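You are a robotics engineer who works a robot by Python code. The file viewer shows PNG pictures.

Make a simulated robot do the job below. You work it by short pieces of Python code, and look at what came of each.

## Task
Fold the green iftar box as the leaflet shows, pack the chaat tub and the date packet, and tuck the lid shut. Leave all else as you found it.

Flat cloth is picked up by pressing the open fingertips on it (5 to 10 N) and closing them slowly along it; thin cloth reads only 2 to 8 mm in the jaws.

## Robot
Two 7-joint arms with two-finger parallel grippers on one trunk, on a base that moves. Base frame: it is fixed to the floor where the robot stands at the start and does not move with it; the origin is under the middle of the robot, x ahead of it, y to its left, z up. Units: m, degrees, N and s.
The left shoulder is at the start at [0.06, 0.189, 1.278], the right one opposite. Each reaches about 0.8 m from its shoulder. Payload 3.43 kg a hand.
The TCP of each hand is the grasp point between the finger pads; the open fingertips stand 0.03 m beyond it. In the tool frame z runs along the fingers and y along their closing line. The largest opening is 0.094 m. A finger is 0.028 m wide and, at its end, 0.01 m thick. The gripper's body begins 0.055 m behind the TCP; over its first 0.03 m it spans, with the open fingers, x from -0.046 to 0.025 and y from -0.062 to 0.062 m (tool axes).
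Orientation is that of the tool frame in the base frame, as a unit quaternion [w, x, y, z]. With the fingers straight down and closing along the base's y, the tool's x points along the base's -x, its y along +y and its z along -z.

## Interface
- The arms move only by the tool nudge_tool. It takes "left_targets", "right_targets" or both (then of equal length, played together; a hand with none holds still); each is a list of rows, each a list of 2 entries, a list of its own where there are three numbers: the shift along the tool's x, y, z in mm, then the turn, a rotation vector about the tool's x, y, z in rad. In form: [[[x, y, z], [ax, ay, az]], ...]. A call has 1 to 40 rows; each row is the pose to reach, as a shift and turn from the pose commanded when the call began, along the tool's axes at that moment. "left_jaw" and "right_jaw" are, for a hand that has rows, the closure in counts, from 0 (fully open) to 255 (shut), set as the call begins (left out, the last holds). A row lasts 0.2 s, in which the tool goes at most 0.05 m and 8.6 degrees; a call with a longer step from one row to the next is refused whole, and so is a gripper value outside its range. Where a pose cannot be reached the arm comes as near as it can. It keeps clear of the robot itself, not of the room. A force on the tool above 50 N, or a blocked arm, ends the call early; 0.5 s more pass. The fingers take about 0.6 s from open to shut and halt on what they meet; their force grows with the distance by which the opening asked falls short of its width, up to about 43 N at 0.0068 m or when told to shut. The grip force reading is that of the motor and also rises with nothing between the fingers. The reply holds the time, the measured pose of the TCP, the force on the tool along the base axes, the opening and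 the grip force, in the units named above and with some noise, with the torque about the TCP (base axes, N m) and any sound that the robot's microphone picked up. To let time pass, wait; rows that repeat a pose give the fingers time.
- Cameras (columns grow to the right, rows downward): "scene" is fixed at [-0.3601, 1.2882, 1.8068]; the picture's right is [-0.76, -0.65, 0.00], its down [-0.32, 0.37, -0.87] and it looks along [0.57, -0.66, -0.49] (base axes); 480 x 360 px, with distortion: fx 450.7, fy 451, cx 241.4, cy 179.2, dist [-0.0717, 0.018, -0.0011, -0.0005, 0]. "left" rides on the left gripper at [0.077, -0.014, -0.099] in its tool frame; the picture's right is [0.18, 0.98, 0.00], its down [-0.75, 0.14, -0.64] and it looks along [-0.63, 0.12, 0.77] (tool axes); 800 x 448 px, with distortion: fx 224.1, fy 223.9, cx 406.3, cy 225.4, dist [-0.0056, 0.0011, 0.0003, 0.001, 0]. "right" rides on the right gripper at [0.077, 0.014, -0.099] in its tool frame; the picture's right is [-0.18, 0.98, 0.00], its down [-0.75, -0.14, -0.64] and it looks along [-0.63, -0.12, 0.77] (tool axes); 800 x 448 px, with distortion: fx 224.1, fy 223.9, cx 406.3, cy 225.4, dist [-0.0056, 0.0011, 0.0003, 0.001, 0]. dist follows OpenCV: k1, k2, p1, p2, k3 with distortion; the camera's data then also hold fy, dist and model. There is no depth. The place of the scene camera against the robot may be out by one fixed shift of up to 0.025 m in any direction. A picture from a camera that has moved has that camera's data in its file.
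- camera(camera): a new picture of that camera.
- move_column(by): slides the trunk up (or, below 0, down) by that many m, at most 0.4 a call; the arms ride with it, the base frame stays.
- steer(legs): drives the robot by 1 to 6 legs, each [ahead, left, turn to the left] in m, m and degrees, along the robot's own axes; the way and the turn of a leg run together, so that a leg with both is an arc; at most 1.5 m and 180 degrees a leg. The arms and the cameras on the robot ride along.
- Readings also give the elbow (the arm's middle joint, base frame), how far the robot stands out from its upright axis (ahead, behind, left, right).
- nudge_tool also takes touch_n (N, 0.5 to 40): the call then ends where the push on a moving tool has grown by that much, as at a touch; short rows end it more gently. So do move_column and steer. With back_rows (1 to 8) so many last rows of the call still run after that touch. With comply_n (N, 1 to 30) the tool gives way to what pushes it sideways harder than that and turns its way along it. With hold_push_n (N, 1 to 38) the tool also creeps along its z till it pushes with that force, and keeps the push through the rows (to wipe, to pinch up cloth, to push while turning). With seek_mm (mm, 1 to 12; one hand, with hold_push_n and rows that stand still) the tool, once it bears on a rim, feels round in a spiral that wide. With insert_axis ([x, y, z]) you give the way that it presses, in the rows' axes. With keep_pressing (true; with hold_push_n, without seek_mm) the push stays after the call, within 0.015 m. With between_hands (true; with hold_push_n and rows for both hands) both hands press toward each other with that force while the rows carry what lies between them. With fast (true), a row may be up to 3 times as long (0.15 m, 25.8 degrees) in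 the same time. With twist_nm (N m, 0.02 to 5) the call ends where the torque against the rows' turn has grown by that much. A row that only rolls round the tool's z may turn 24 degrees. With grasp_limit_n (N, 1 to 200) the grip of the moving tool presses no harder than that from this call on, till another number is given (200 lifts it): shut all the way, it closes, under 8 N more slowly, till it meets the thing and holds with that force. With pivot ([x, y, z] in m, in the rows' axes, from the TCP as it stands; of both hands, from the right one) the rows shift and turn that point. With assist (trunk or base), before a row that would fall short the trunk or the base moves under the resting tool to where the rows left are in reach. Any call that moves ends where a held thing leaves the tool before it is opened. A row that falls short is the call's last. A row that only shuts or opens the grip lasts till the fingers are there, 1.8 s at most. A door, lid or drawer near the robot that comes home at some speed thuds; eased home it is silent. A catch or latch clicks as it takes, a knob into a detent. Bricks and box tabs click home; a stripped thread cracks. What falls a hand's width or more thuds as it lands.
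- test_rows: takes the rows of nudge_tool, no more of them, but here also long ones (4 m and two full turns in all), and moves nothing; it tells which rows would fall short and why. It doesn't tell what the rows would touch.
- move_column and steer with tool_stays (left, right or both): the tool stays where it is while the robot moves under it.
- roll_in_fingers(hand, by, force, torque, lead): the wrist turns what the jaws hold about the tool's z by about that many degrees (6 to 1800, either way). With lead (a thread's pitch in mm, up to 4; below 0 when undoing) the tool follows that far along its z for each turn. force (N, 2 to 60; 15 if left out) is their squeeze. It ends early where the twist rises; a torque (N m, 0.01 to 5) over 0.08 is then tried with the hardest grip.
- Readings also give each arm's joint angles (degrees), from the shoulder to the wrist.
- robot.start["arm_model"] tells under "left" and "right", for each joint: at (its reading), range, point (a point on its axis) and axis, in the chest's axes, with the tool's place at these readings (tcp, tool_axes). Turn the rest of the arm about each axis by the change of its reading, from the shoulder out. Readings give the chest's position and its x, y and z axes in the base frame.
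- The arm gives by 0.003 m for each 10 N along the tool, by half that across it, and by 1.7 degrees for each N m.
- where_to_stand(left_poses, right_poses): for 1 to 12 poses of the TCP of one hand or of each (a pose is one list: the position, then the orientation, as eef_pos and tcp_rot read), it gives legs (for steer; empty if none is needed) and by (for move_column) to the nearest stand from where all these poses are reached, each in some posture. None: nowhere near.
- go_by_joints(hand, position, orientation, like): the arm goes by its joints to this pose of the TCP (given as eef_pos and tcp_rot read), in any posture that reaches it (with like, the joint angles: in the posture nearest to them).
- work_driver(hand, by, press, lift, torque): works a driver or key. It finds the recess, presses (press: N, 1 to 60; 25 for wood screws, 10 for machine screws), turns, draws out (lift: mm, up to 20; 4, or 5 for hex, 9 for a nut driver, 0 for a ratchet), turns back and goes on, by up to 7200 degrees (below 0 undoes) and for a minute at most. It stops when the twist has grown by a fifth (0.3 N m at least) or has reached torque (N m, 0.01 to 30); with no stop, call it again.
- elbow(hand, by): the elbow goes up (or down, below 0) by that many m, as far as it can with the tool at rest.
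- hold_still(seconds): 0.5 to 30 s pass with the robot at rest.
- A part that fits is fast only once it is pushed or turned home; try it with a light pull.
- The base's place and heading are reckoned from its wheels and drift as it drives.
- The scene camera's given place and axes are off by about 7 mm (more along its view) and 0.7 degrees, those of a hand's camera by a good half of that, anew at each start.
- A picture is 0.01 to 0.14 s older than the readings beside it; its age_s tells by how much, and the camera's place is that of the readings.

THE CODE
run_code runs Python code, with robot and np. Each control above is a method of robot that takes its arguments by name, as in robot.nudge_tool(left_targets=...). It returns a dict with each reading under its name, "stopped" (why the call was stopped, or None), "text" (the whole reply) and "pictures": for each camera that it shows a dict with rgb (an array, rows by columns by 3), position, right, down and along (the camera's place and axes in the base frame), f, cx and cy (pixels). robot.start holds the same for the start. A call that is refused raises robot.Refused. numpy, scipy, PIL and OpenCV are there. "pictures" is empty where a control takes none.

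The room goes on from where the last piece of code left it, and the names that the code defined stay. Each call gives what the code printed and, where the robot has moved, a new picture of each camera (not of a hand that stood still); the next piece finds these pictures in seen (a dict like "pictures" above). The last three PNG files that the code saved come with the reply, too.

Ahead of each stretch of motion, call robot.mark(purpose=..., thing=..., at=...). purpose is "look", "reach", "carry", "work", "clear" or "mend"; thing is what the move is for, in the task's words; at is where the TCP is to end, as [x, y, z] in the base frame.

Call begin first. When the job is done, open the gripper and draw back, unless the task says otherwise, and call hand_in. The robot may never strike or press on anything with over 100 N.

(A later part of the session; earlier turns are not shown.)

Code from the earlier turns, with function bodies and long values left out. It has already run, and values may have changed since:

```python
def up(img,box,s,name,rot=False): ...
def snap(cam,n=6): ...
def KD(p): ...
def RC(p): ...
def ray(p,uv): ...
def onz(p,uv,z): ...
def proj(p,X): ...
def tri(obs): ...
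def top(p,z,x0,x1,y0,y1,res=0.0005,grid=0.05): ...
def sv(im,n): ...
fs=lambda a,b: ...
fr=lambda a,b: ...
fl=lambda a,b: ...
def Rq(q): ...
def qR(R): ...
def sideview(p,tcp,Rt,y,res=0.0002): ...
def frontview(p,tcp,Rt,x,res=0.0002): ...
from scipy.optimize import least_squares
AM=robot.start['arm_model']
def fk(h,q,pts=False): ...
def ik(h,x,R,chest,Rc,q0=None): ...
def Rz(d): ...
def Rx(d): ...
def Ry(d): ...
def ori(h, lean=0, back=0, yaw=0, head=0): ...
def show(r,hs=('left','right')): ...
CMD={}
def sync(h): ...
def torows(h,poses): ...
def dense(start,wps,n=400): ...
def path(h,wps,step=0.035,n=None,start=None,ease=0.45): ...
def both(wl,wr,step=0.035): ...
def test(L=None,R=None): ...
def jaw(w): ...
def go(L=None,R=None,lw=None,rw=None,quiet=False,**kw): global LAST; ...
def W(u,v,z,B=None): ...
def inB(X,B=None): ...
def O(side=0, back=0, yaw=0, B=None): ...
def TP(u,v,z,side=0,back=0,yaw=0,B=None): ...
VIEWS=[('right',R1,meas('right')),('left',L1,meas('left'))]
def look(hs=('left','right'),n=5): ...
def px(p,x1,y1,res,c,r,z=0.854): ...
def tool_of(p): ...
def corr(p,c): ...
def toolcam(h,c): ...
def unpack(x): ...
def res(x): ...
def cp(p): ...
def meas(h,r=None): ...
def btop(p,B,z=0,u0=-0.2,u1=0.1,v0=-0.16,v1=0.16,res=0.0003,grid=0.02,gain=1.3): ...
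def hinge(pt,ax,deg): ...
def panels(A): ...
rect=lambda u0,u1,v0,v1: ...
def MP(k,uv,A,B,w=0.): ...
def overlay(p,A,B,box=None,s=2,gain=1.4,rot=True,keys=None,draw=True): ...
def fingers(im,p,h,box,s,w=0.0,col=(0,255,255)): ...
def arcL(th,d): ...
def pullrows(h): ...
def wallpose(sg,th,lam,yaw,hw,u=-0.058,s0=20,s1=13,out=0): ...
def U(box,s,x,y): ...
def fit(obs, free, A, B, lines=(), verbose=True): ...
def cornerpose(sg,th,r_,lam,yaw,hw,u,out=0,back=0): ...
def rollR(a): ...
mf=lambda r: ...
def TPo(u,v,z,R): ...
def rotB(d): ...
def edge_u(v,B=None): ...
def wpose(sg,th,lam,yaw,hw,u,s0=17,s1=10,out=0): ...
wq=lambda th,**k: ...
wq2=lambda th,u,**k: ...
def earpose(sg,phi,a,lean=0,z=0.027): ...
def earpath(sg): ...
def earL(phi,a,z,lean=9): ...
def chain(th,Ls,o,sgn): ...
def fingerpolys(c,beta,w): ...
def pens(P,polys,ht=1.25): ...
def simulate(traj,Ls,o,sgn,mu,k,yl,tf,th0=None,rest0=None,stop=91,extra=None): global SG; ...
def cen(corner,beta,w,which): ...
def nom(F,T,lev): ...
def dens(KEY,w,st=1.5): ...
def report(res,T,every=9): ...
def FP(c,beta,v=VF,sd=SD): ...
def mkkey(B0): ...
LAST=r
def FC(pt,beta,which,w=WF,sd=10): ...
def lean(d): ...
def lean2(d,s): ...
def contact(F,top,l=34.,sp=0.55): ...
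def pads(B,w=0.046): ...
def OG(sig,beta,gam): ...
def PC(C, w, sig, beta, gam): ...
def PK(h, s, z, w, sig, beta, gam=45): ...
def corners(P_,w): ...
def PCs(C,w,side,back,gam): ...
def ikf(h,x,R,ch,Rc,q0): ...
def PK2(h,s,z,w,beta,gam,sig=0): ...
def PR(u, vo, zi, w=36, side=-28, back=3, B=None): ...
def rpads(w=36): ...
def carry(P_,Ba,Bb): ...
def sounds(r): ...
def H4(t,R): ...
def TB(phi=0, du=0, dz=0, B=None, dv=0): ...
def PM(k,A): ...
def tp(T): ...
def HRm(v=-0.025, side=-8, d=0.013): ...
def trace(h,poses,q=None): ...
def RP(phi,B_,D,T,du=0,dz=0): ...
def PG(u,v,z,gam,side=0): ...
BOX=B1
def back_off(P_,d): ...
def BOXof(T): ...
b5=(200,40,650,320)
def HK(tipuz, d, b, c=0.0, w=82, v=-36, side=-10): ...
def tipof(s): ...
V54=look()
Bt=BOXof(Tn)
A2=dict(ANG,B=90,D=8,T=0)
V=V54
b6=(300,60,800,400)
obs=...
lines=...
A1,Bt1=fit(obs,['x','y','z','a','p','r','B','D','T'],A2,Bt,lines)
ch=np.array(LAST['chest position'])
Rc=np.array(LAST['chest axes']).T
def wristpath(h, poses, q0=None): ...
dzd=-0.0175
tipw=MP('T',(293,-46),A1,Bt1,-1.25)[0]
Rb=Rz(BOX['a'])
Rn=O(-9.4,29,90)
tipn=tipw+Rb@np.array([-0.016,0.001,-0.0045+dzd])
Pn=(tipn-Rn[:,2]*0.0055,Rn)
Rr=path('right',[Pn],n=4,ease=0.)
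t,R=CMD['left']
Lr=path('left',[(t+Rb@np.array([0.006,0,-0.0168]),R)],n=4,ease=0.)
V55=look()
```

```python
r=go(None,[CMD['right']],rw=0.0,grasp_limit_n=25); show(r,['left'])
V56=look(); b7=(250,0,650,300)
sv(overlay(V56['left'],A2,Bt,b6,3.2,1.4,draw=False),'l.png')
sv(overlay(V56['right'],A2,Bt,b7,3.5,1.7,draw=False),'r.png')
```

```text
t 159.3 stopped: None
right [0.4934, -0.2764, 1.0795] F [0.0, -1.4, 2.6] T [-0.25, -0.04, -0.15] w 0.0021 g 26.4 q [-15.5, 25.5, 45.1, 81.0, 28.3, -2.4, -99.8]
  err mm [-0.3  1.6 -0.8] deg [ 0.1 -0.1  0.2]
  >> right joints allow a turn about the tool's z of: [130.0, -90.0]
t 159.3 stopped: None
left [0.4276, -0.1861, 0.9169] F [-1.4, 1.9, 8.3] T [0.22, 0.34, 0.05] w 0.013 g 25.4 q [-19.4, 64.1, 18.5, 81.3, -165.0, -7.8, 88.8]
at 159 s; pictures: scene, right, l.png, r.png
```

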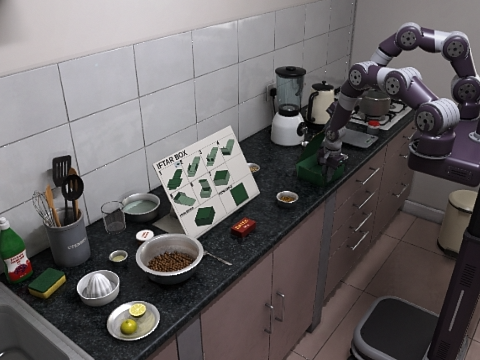

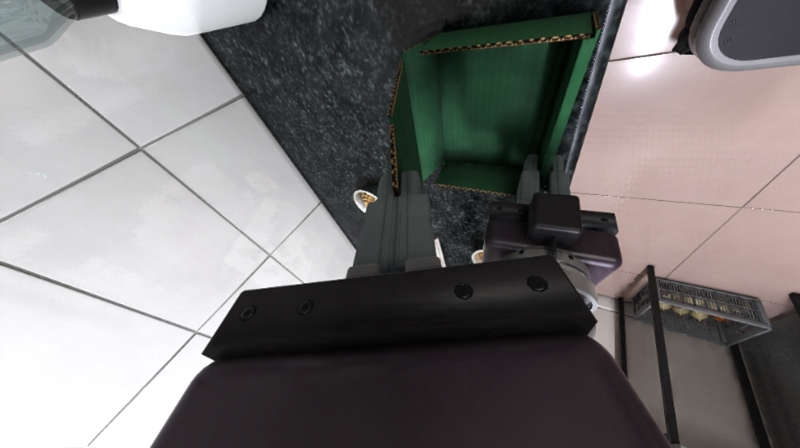

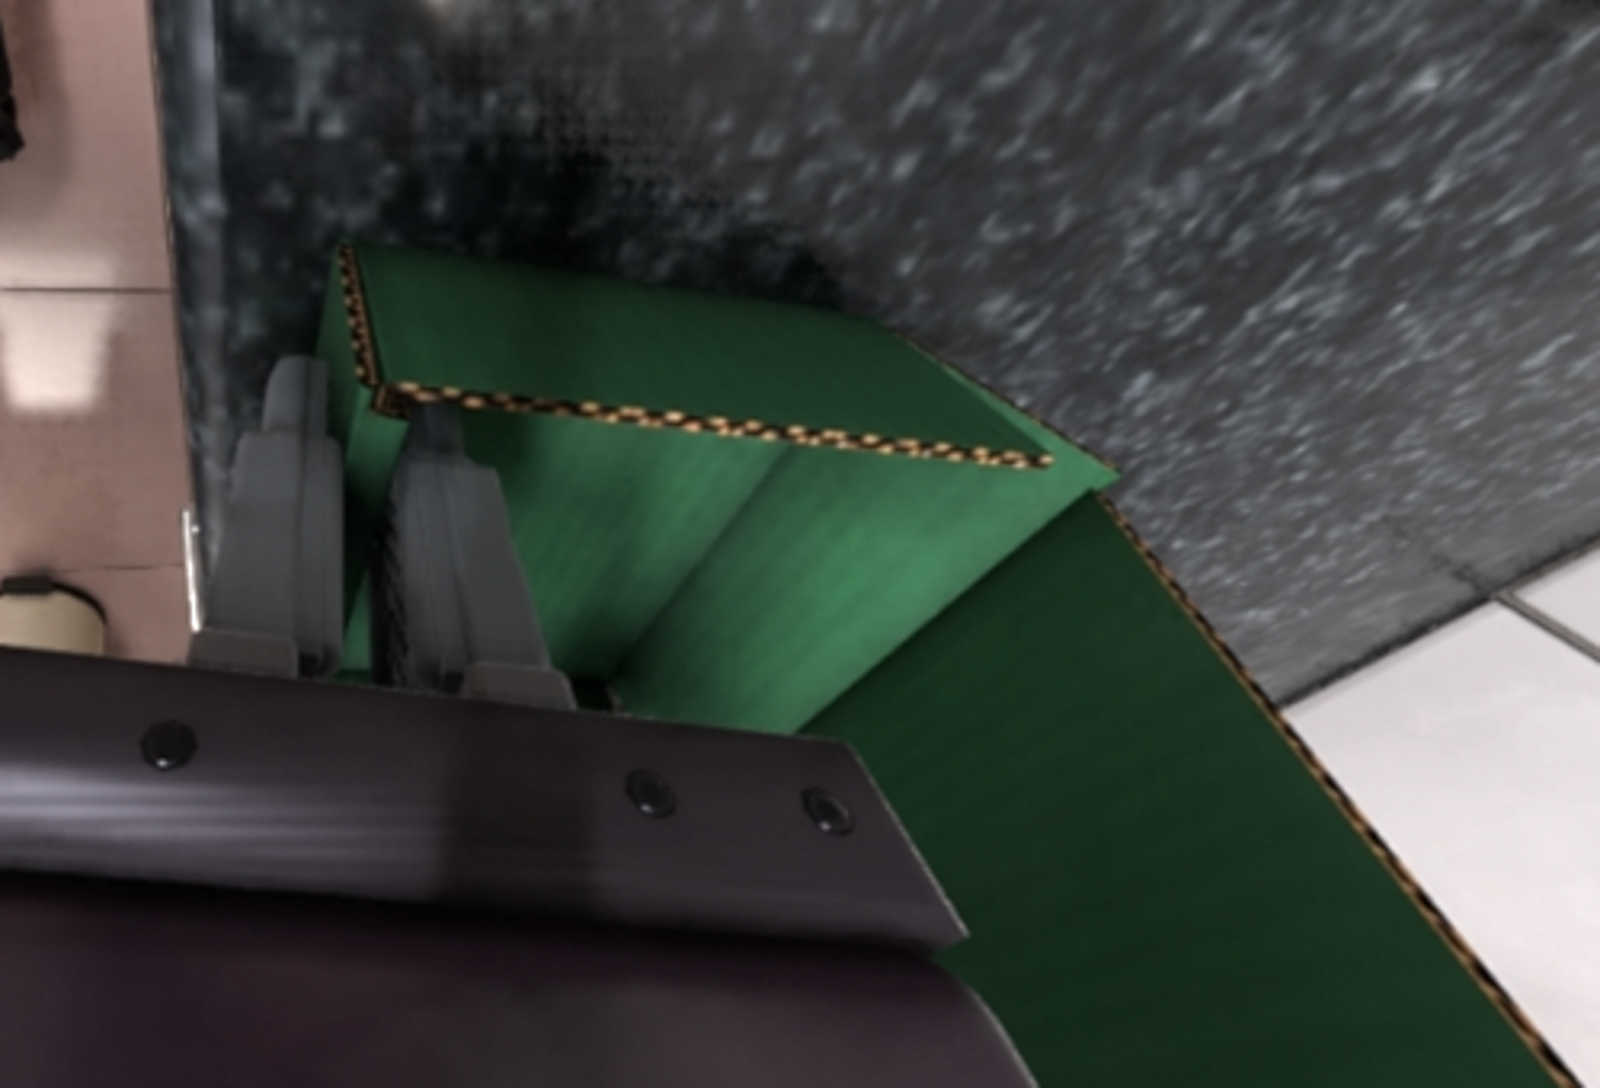

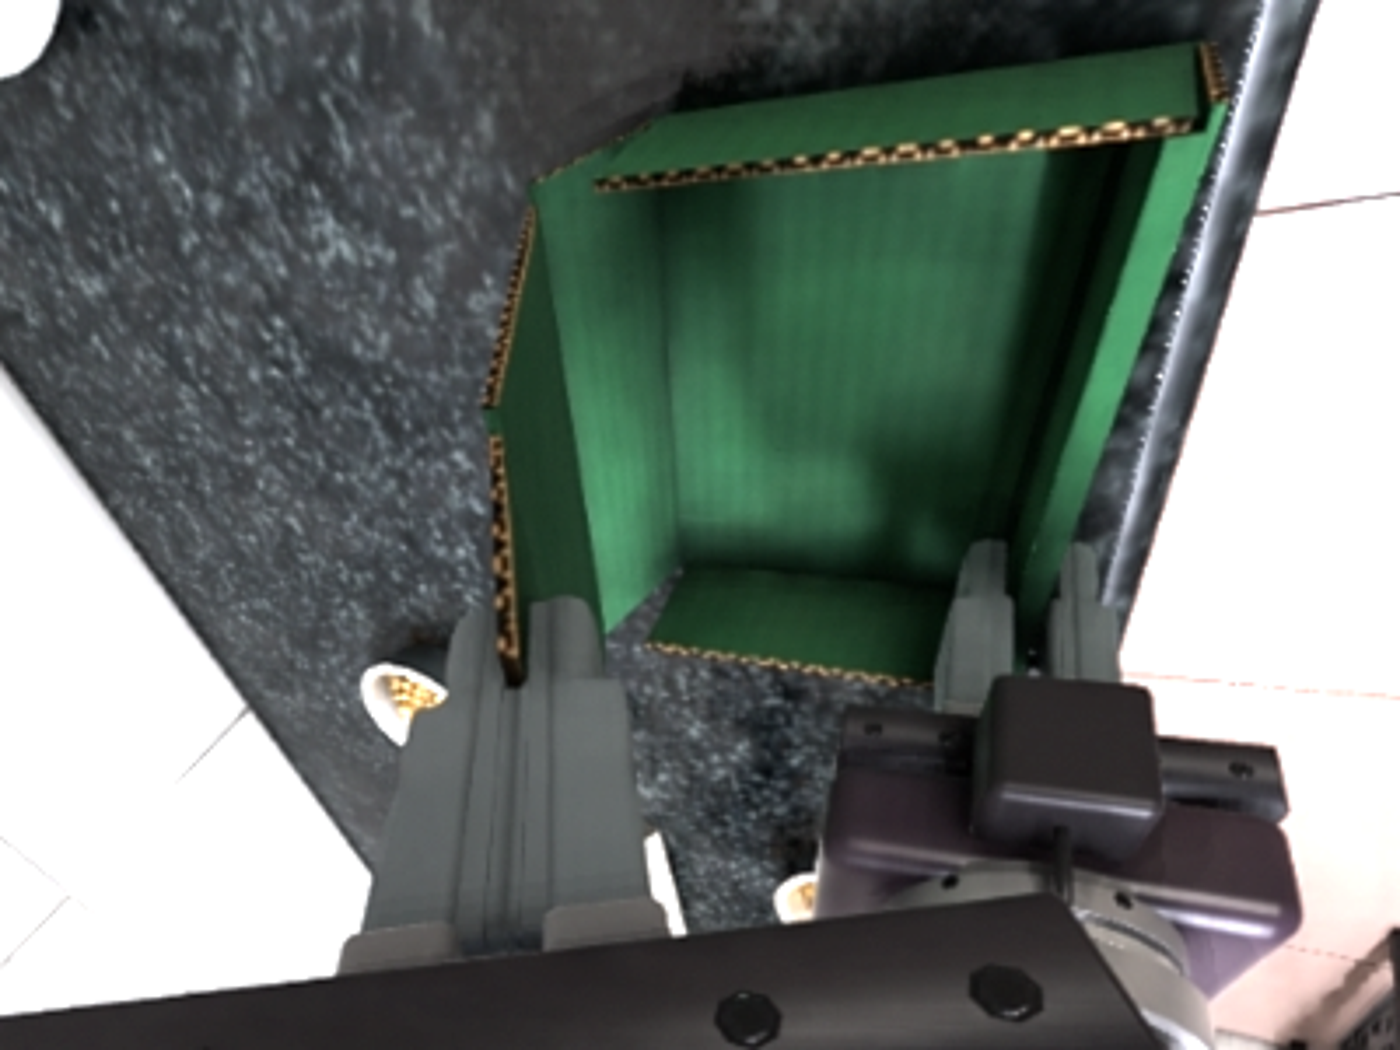

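```python
V=V56
obs=[(V['left'],'L',(64.3,132,-1.25),U(b6,3.2,1052,461)),(V['left'],'B',(122.5,76.7,0),U(b6,3.2,1118,475)),
     (V['left'],'F',(-120.5,77.7,-1.25),U(b6,3.2,366,383)),(V['left'],'F',(-66,77.7,-1.25),U(b6,3.2,346,248)),
     (V['right'],'T',(293,-58,-1.25),U(b7,3.5,509,662)),(V['right'],'D',(246,-72.5,-1.25),U(b7,3.5,489,408)),(V['right'],'T',(246,-68,-1.25),U(b7,3.5,496,436)),
     (V['right'],'B',(122.5,-76.7,-1.25),U(b7,3.5,533,184)),(V['right'],'B',(122.5,76.7,0),U(b7,3.5,606,636)),(V['right'],'L',(64.3,132,-1.25),U(b7,3.5,646,646)),(V['right'],'R',(64.3,-132,-1.25),U(b7,3.5,595,185)),(V['right'],'R',(-63,-132,-1.25),U(b7,3.5,1200,125)),(V['right'],'F',(-66,-77.7,-1.25),U(b7,3.5,1208,42))]
lines=[(V['left'],'D',(122.5,72.5,-1.25),(246,72.5,-1.25),U(b6,3.2,1562,1080))]
Bq=dict(BOX)
A1,B1=fit(obs,['x','y','a','B','D','T'],A1,Bq,lines)
A1b,B1b=fit(obs,['x','y','z','a','p','r','B','D','T'],A1,B1,lines)
BOX=B1; ANG=A1
sync('right')
HR=np.linalg.inv(TB()@PM('T',ANG))@H4(*CMD['right']); print(HR.round(3))
B0_,D0_,T0_=ANG['B'],ANG['D'],ANG['T']
def RPa(B_,D,T): return RP(0,B_,D,T)
keys=[(B0_,D0_,T0_),(B0_-2,D0_-2,T0_+16),(62,D0_-5,45),(46,30,76),(34,28,108)]
Rr=path('right',[RPa(*k) for k in keys[1:]],step=0.04)
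print(len(Rr)); print(wristpath('right',Rr)); test(None,Rr)
for p_,R_ in Rr: print((inB(p_)*1000).round(),R_[:,2].round(2))
```

```text
{'x': 490.2, 'y': -237.7, 'a': -1.5, 'B': 75.7, 'D': 37.1, 'T': 6.5} res [  1.7 -12.4  -1.2 -17.3   0.9  -8.5  -5.2 -12.4  -0.2 -10.5   0.2  -3.1
  -0.1  -3.9   2.8   0.1   3.   -1.8   1.   -2.4  -0.1  -0.9  -4.7  -1.9
   0.3  -0.2   9. ]
{'x': 490.8, 'y': -241.2, 'z': 871.0, 'a': -2.0, 'p': -1.9, 'r': -0.5, 'B': 78.1, 'D': 33.9, 'T': 5.2} res [ 6.5  0.7  2.2 -3.7  0.3 -0.1 -3.1 -5.3 -0.  -0.2  0.3  0.4  0.1 -0.
  0.9 -1.8  1.9  0.1 -1.1 -0.9 -3.1 -2.8 -0.1 -4.9  1.9 -3.8  4.8]
[[-0.159  0.004 -0.987  0.304]
 [-0.987  0.014  0.159 -0.04 ]
 [ 0.014  1.     0.002 -0.001]
 [ 0.     0.     0.     1.   ]]
9
[(-8.7, -3.0), (-17.0, -5.0), (-25.5, -6.9), (-31.4, -7.7), (-39.2, -8.6), (-47.0, -9.4), (-53.8, -9.9), (-59.3, -10.3), (-63.3, -10.5)]
every row is in reach
[  5. -40. 215.] [ 0.54  0.14 -0.83]
[  5. -40. 213.] [ 0.62  0.14 -0.77]
[ 15. -40. 211.] [ 0.7   0.14 -0.7 ]
[ 48. -40. 207.] [ 0.77  0.14 -0.62]
[ 73. -40. 194.] [ 0.84  0.14 -0.52]
[ 90. -40. 180.] [ 0.9   0.14 -0.42]
[102. -40. 168.] [ 0.94  0.13 -0.32]
[110. -40. 157.] [ 0.96  0.13 -0.24]
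[114. -40. 149.] [ 0.98  0.13 -0.17]
at 159 s; pictures: scene
```

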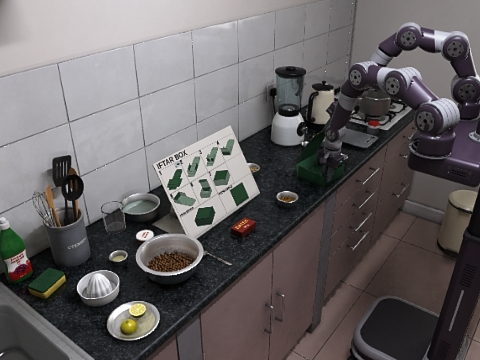

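```python
Rr=path('right',[RPa(*k) for k in keys[1:]],step=0.034)
robot.mark(purpose='work',thing='iftar box tuck flap',at=Rr[-1][0].round(4).tolist())
r=go(None,Rr); show(r,['left'])
V57=look()
A2=dict(ANG,B=34,D=28,T=108)
sv(overlay(V57['left'],A2,BOX,b6,3.2,1.4),'l.png')
sv(overlay(V57['right'],A2,BOX,(250,0,800,330),2.8,1.7),'r.png')
```

```text
t 161.9 stopped: None
right [0.6055, -0.2804, 1.0121] F [2.0, 0.4, 2.7] T [-0.27, -0.04, -0.46] w 0.0021 g 26.1 q [-14.8, 55.2, 63.6, 36.4, 12.6, -55.4, -93.1]
  err mm [ 3.2 -1.7  0.6] deg [-0.2  0.4 -0.1]
  >> right joints allow a turn about the tool's z of: [260.0, -80.0]
t 161.9 stopped: None
left [0.4278, -0.1858, 0.9167] F [0.1, -1.2, 7.3] T [0.12, 0.39, 0.0] w 0.0131 g 24.9 q [-19.5, 62.5, 15.1, 86.1, -166.0, -8.1, 89.9]
at 162 s; pictures: scene, right, l.png, r.png
```

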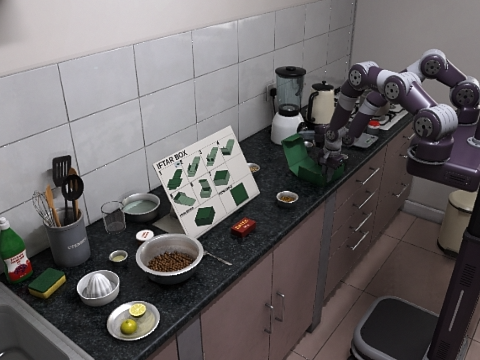

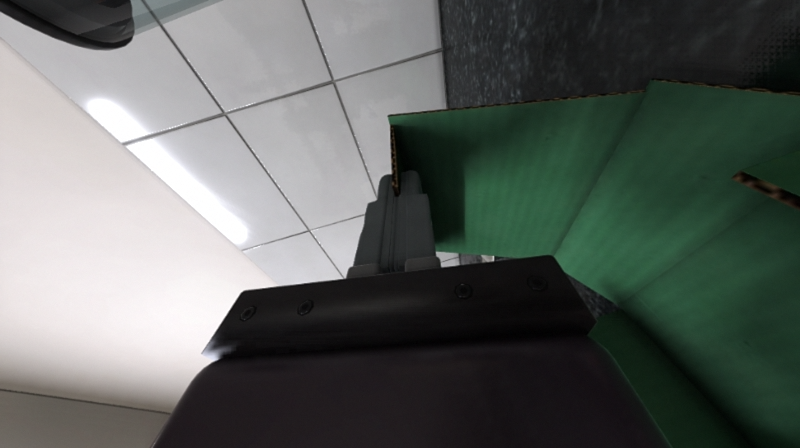

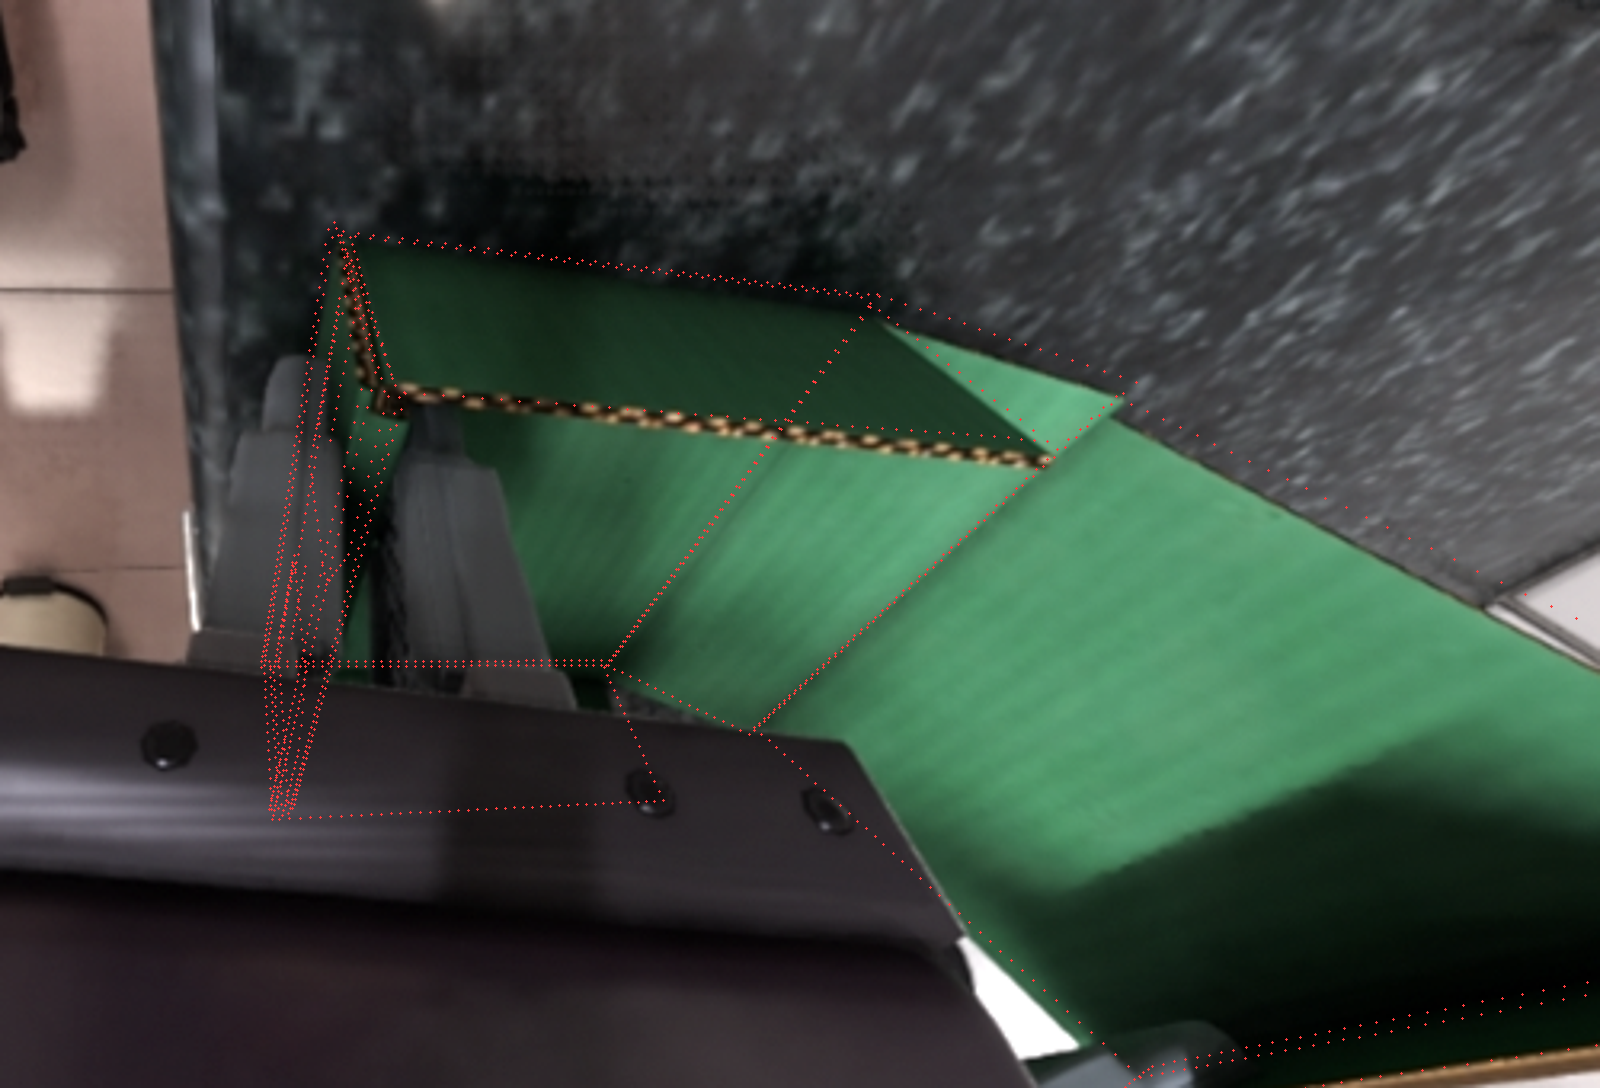

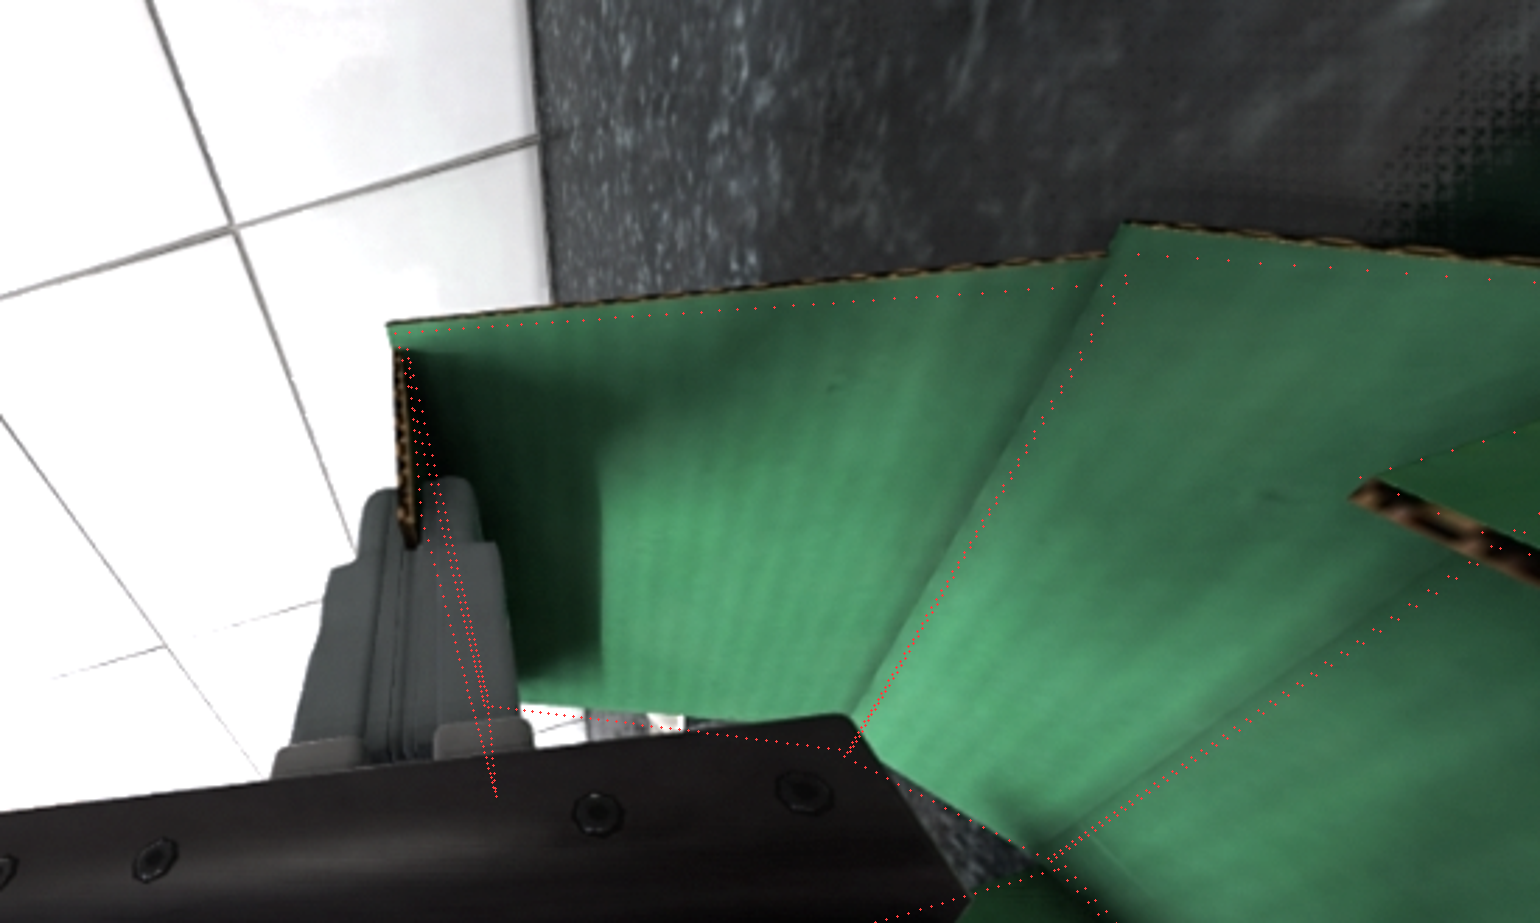

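```python
t,R=CMD['right']
Rw=[(t-R[:,2]*0.012+np.array([0,0,0.004]),R),(t-R[:,2]*0.035+np.array([0,-0.006,0.016]),O(-10,76,90)),TP(0.07,-0.075,0.20,-12,66,90)]
Rr=path('right',Rw,step=0.035); test(None,Rr)
robot.mark(purpose='clear',thing='iftar box tuck flap',at=Rr[-1][0].round(4).tolist())
r=go(None,Rr,rw=0.08,grasp_limit_n=200); show(r,['left'])
V58=look()
sv(overlay(V58['left'],A2,BOX,b6,3.2,1.4,draw=False),'l.png')
sv(overlay(V58['right'],A2,BOX,(250,0,800,330),2.8,1.7,draw=False),'r.png')
```

```text
every row is in reach
t 163.7 stopped: None
right [0.5329, -0.3226, 1.0777] F [0.3, -0.2, -0.3] T [0.01, 0.0, 0.0] w 0.08 g 0.1 q [-9.0, 17.5, 77.0, 65.2, 0.4, -46.1, -84.7]
  err mm [ 0.1 -2.8  1.6] deg [0.3 0.3 0.4]
  >> right joints allow a turn about the tool's z of: [250.0, -80.0]
t 163.7 stopped: None
left [0.4271, -0.1858, 0.9167] F [-1.8, 1.1, 7.9] T [-0.01, 0.12, -0.03] w 0.0132 g 24.8 q [-19.5, 62.3, 15.5, 86.0, -165.2, -7.6, 88.9]
at 164 s; pictures: scene, right, l.png, r.png
```

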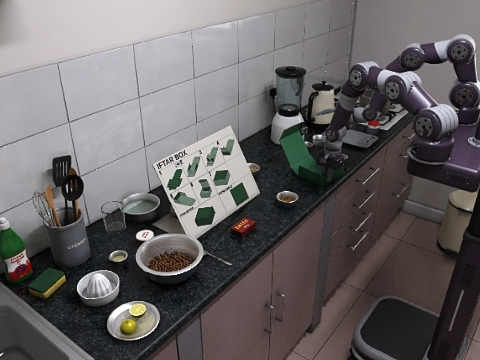

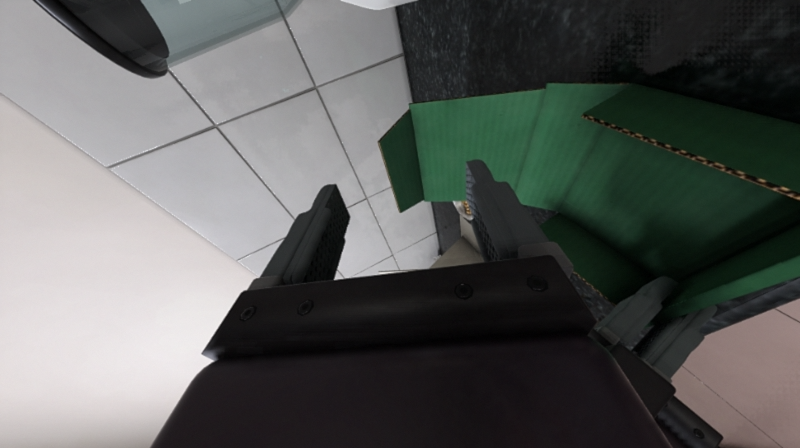

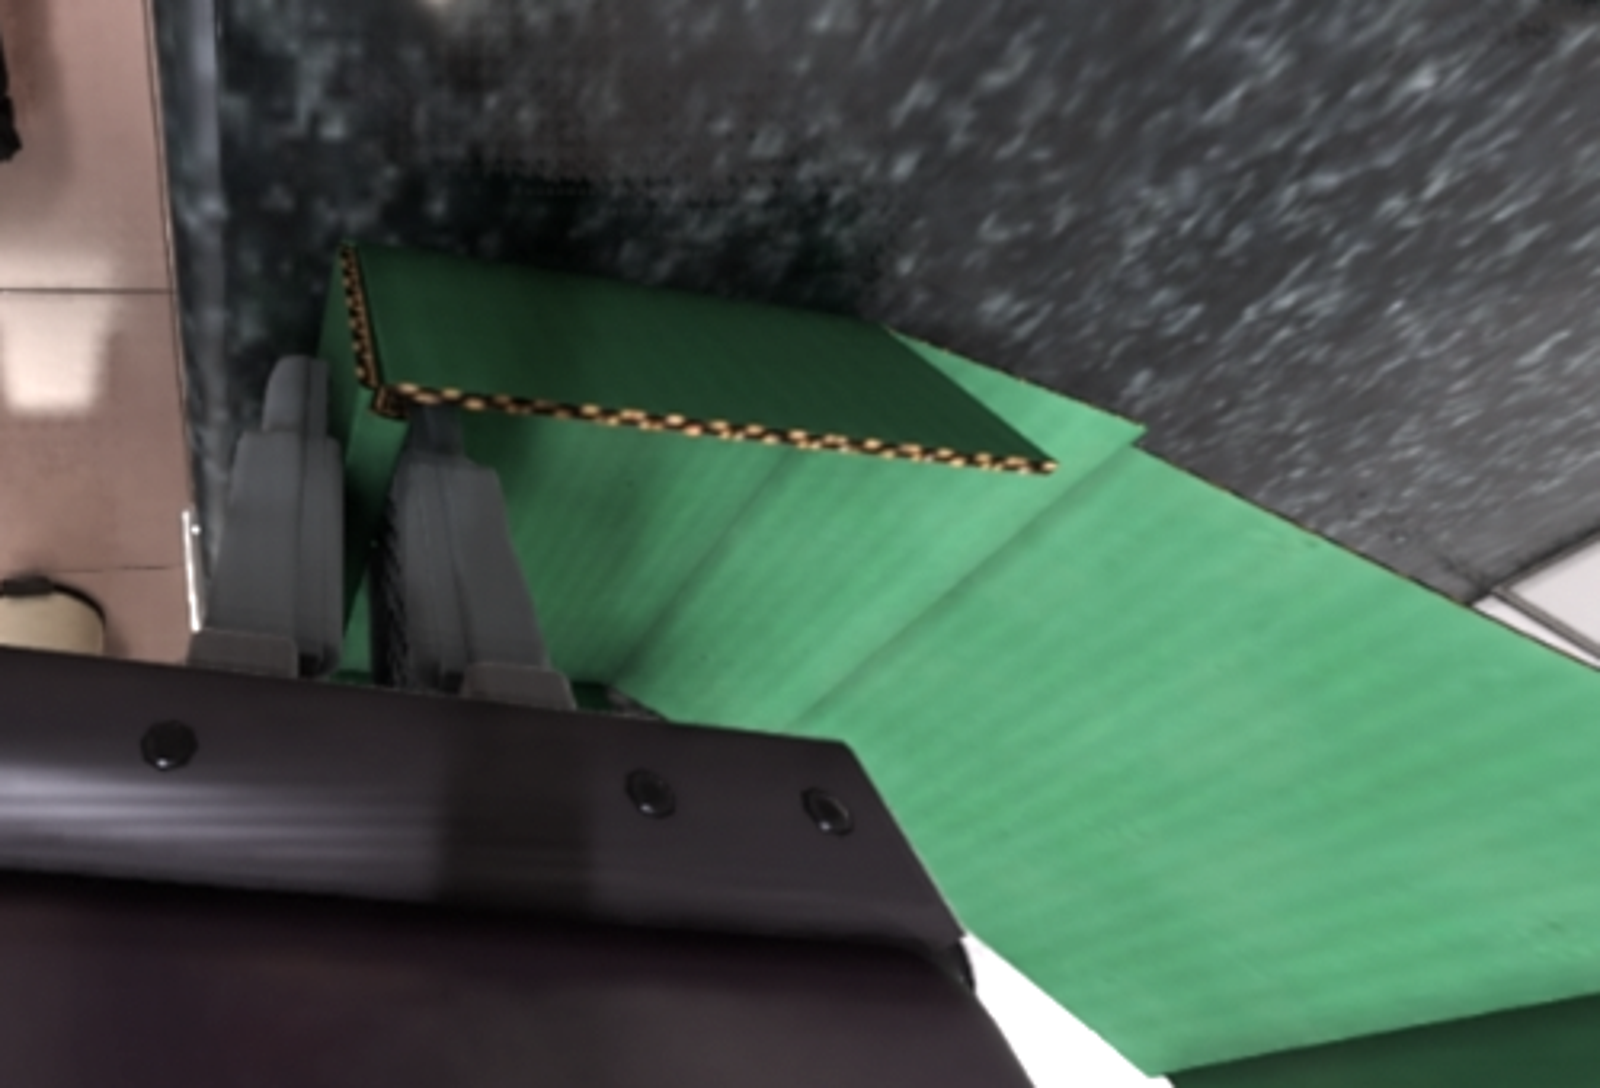

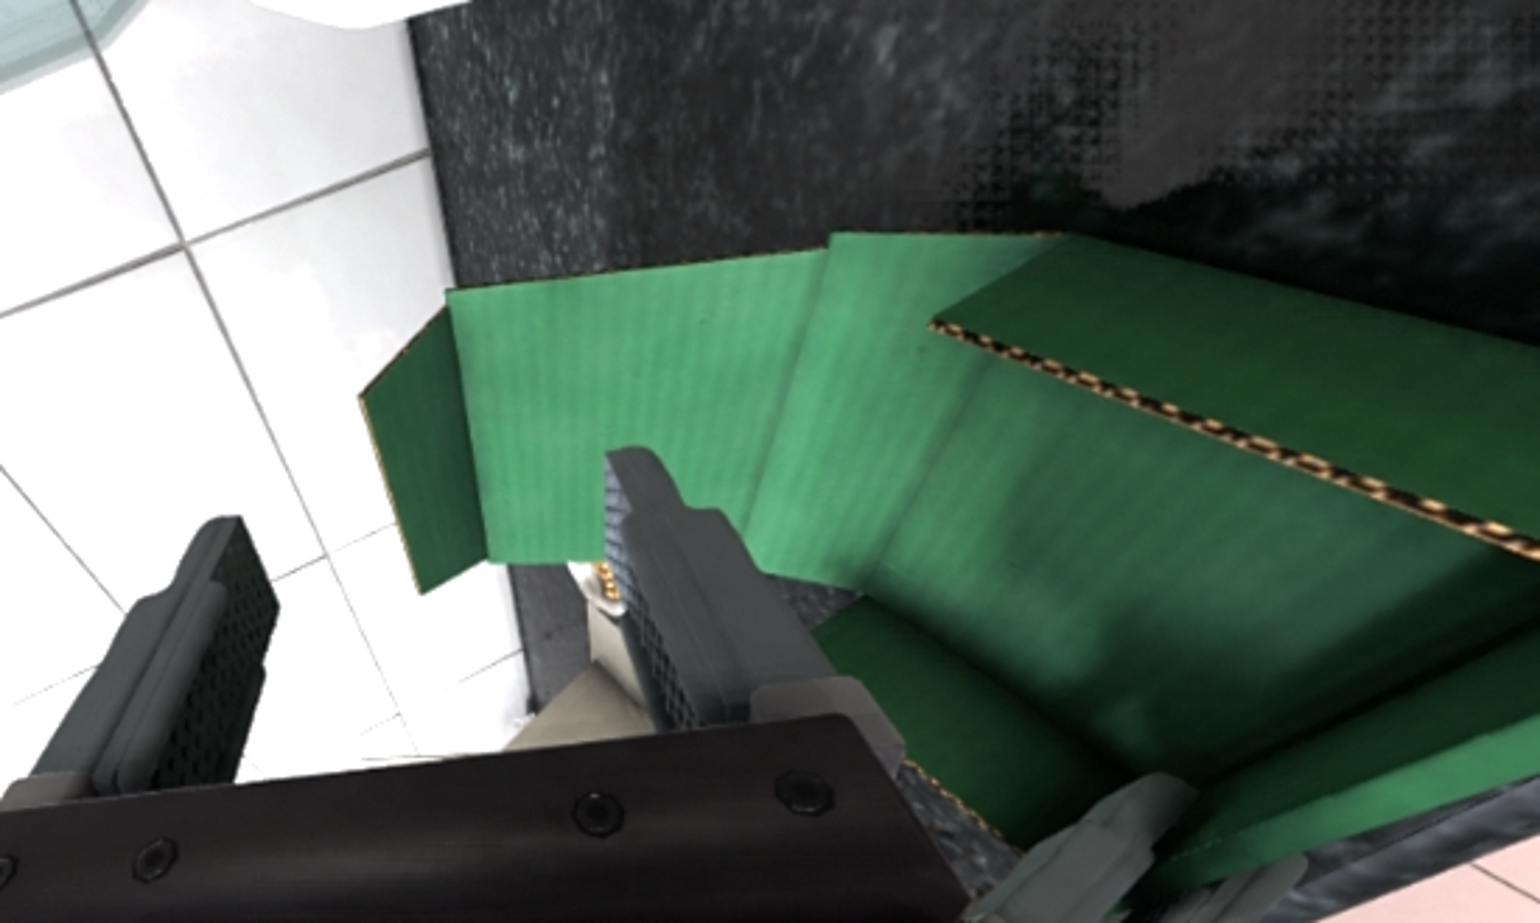

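```python
V=V58; b8=(250,0,800,330)
obs=[(V['left'],'L',(64.3,132,-1.25),U(b6,3.2,1056,467)),(V['left'],'B',(122.5,76.7,0),U(b6,3.2,1145,428)),(V['left'],'D',(246,-72.5,0),U(b6,3.2,1150,1076)),
     (V['left'],'F',(-120.5,77.7,-1.25),U(b6,3.2,366,383)),(V['left'],'F',(-66,77.7,-1.25),U(b6,3.2,346,248)),
     (V['right'],'T',(293,-58,-1.25),U(b8,2.8,360,399)),(V['right'],'T',(293,58,-1.25),U(b8,2.8,420,593)),(V['right'],'D',(246,-72.5,-1.25),U(b8,2.8,447,290)),(V['right'],'D',(246,72.5,0),U(b8,2.8,490,562)),
     (V['right'],'B',(122.5,-76.7,-1.25),U(b8,2.8,831,231)),(V['right'],'R',(64.3,-132,-1.25),U(b8,2.8,930,323)),(V['right'],'base',(64.3,75.25,0),U(b8,2.8,866,595))]
A1,B1=fit(obs,['x','y','z','a','p','r','B','D','T'],dict(A2,T=50),BOX)
s=snap('scene',12)
up(s['rgb'],(110,180,290,300),8,'s.png')
print(robot.start['text'][:1500])
print([ (i,h,m[0].round(2).tolist()) for i,(h,p,m) in enumerate(VIEWS[:10])])
```

```text
{'x': 487.3, 'y': -239.9, 'z': 872.2, 'a': -3.1, 'p': -1.2, 'r': -0.8, 'B': 37.8, 'D': 14.2, 'T': 55.6} res [ 1.   0.1 -0.1 -1.8  0.7  1.1 -0.2  0.1 -5.  -5.4 -0.7 -2.8  1.1  1.5
 -1.3 -1.9 -0.4 -0.6  3.2  0.1 -0.7 -1.6  1.1 -0.6]
clock: 0.0
left_eef_pos: [0.2249, 0.5071, 1.1184]
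left_tcp_rot: [0.0, 0.0, 1.0, -0.001]
left_force: [0.7, -0.4, 0.3]
left_wrist_torque: [0.01, -0.02, -0.01]
left_gripper_width: 0.094
left_grip_force: 0.1
left_joint angles: [62.6, 16.8, 23.9, 105.0, 0.0, 34.4, -62.6]
left_elbow: [0.1407, 0.3455, 1.5282]
right_eef_pos: [0.3463, -0.0506, 1.0997]
right_tcp_rot: [0.0, 0.0, 1.0, -0.001]
right_force: [-0.2, 0.0, -0.1]
right_wrist_torque: [0.0, -0.01, -0.03]
right_gripper_width: 0.0941
right_grip_force: 0.0
right_joint angles: [-25.5, 17.0, 20.0, 117.9, 0.0, 25.1, 25.5]
right_elbow: [0.2117, -0.1167, 1.5371]
trunk travel left (down, up): [-0.85, 0.14]
robot x, y, heading: [-0.0049, -0.0009, -0.1]
stands out: [0.399, 0.23, 0.569, 0.275]
chest position: [0.0009, 0.0014, 1.2784]
chest axes: [[1.0, 0.0, -0.0008], [0.0, 1.0, -0.0013], [0.0008, 0.0013, 1.0]]
[(0, 'right', [0.4, -0.27, 1.1]), (1, 'left', [0.24, 0.28, 1.12]), (2, 'left', [0.35, -0.05, 0.95]), (3, 'right', [0.58, -0.28, 0.89]), (4, 'left', [0.35, -0.05, 0.95]), (5, 'right', [0.45, -0.27, 0.9]), (6, 'left', [0.47, -0.09, 0.9]), (7, 'right', [0.45, -0.26, 0.89]), (8, 'left', [0.47, -0.09, 0.89]), (9, 'right', [0.45, -0.26, 0.89])]
at 164 s; pictures: s.png
```

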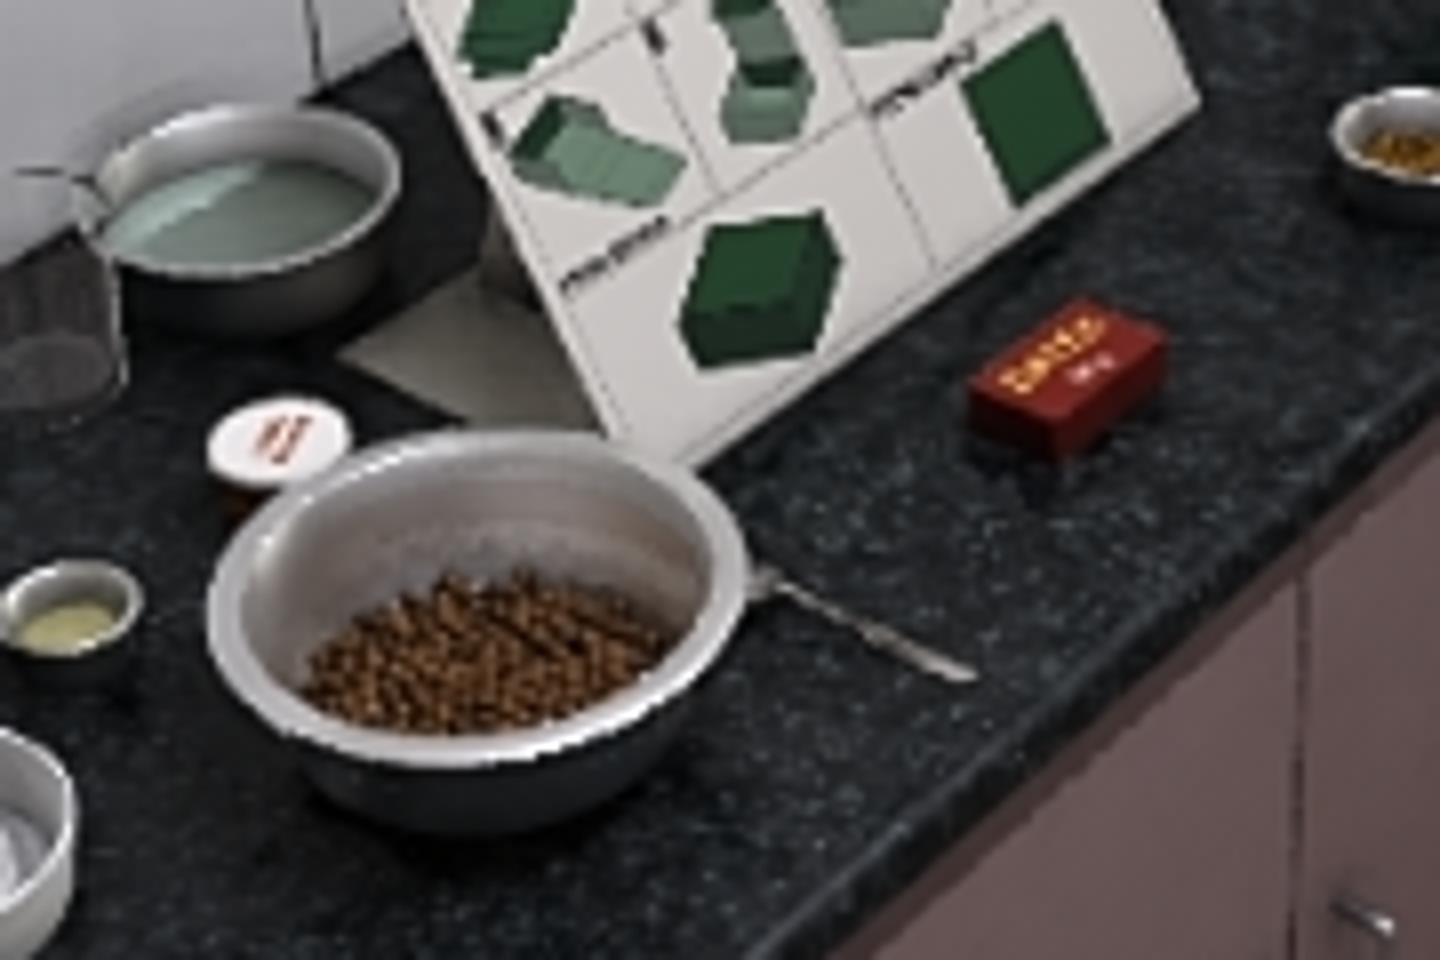

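```python
oL=[o for o in obs if o[0] is V['left']]; oR=[o for o in obs if o[0] is V['right']]
fit(oL,['x','y','z','a','p','r'],A1,B1); fit(oR,['x','y','z','a','p','r','B','D','T'],A1,B1)
print(meas('left')[0],meas('right')[0],LAST['right_eef_pos'],LAST['left_eef_pos'])
sv(overlay(V['right'],A1,B1,(500,0,800,330),4,3.5,draw=False),'r.png')
sv(overlay(V['left'],A1,B1,(350,80,700,260),4.5,3.5,draw=False),'l.png')
up(s['rgb'],(270,115,370,200),12,'s.png')
```

```text
{'x': 492.7, 'y': -242.7, 'z': 866.7, 'a': -2.2, 'p': -3.1, 'r': -0.0} res [-2.5  0.8  0.4 -0.6  0.2  0.2  1.2  0.5 -0.6 -3.3]
{'x': 490.6, 'y': -238.4, 'z': 866.1, 'a': -2.3, 'p': -5.3, 'r': -0.5, 'B': 30.4, 'D': 19.4, 'T': 50.8} res [-0.6 -2.8  0.9  1.2 -0.2 -0.   0.4  0.2  0.2  0.2 -0.1  0.3 -0.2 -0.5]
[ 0.4276863  -0.18630554  0.91877943] [ 0.5313245  -0.32280059  1.0782731 ] [0.5329, -0.3226, 1.0777] [0.4271, -0.1858, 0.9167]
at 164 s; pictures: r.png, l.png, s.png
```

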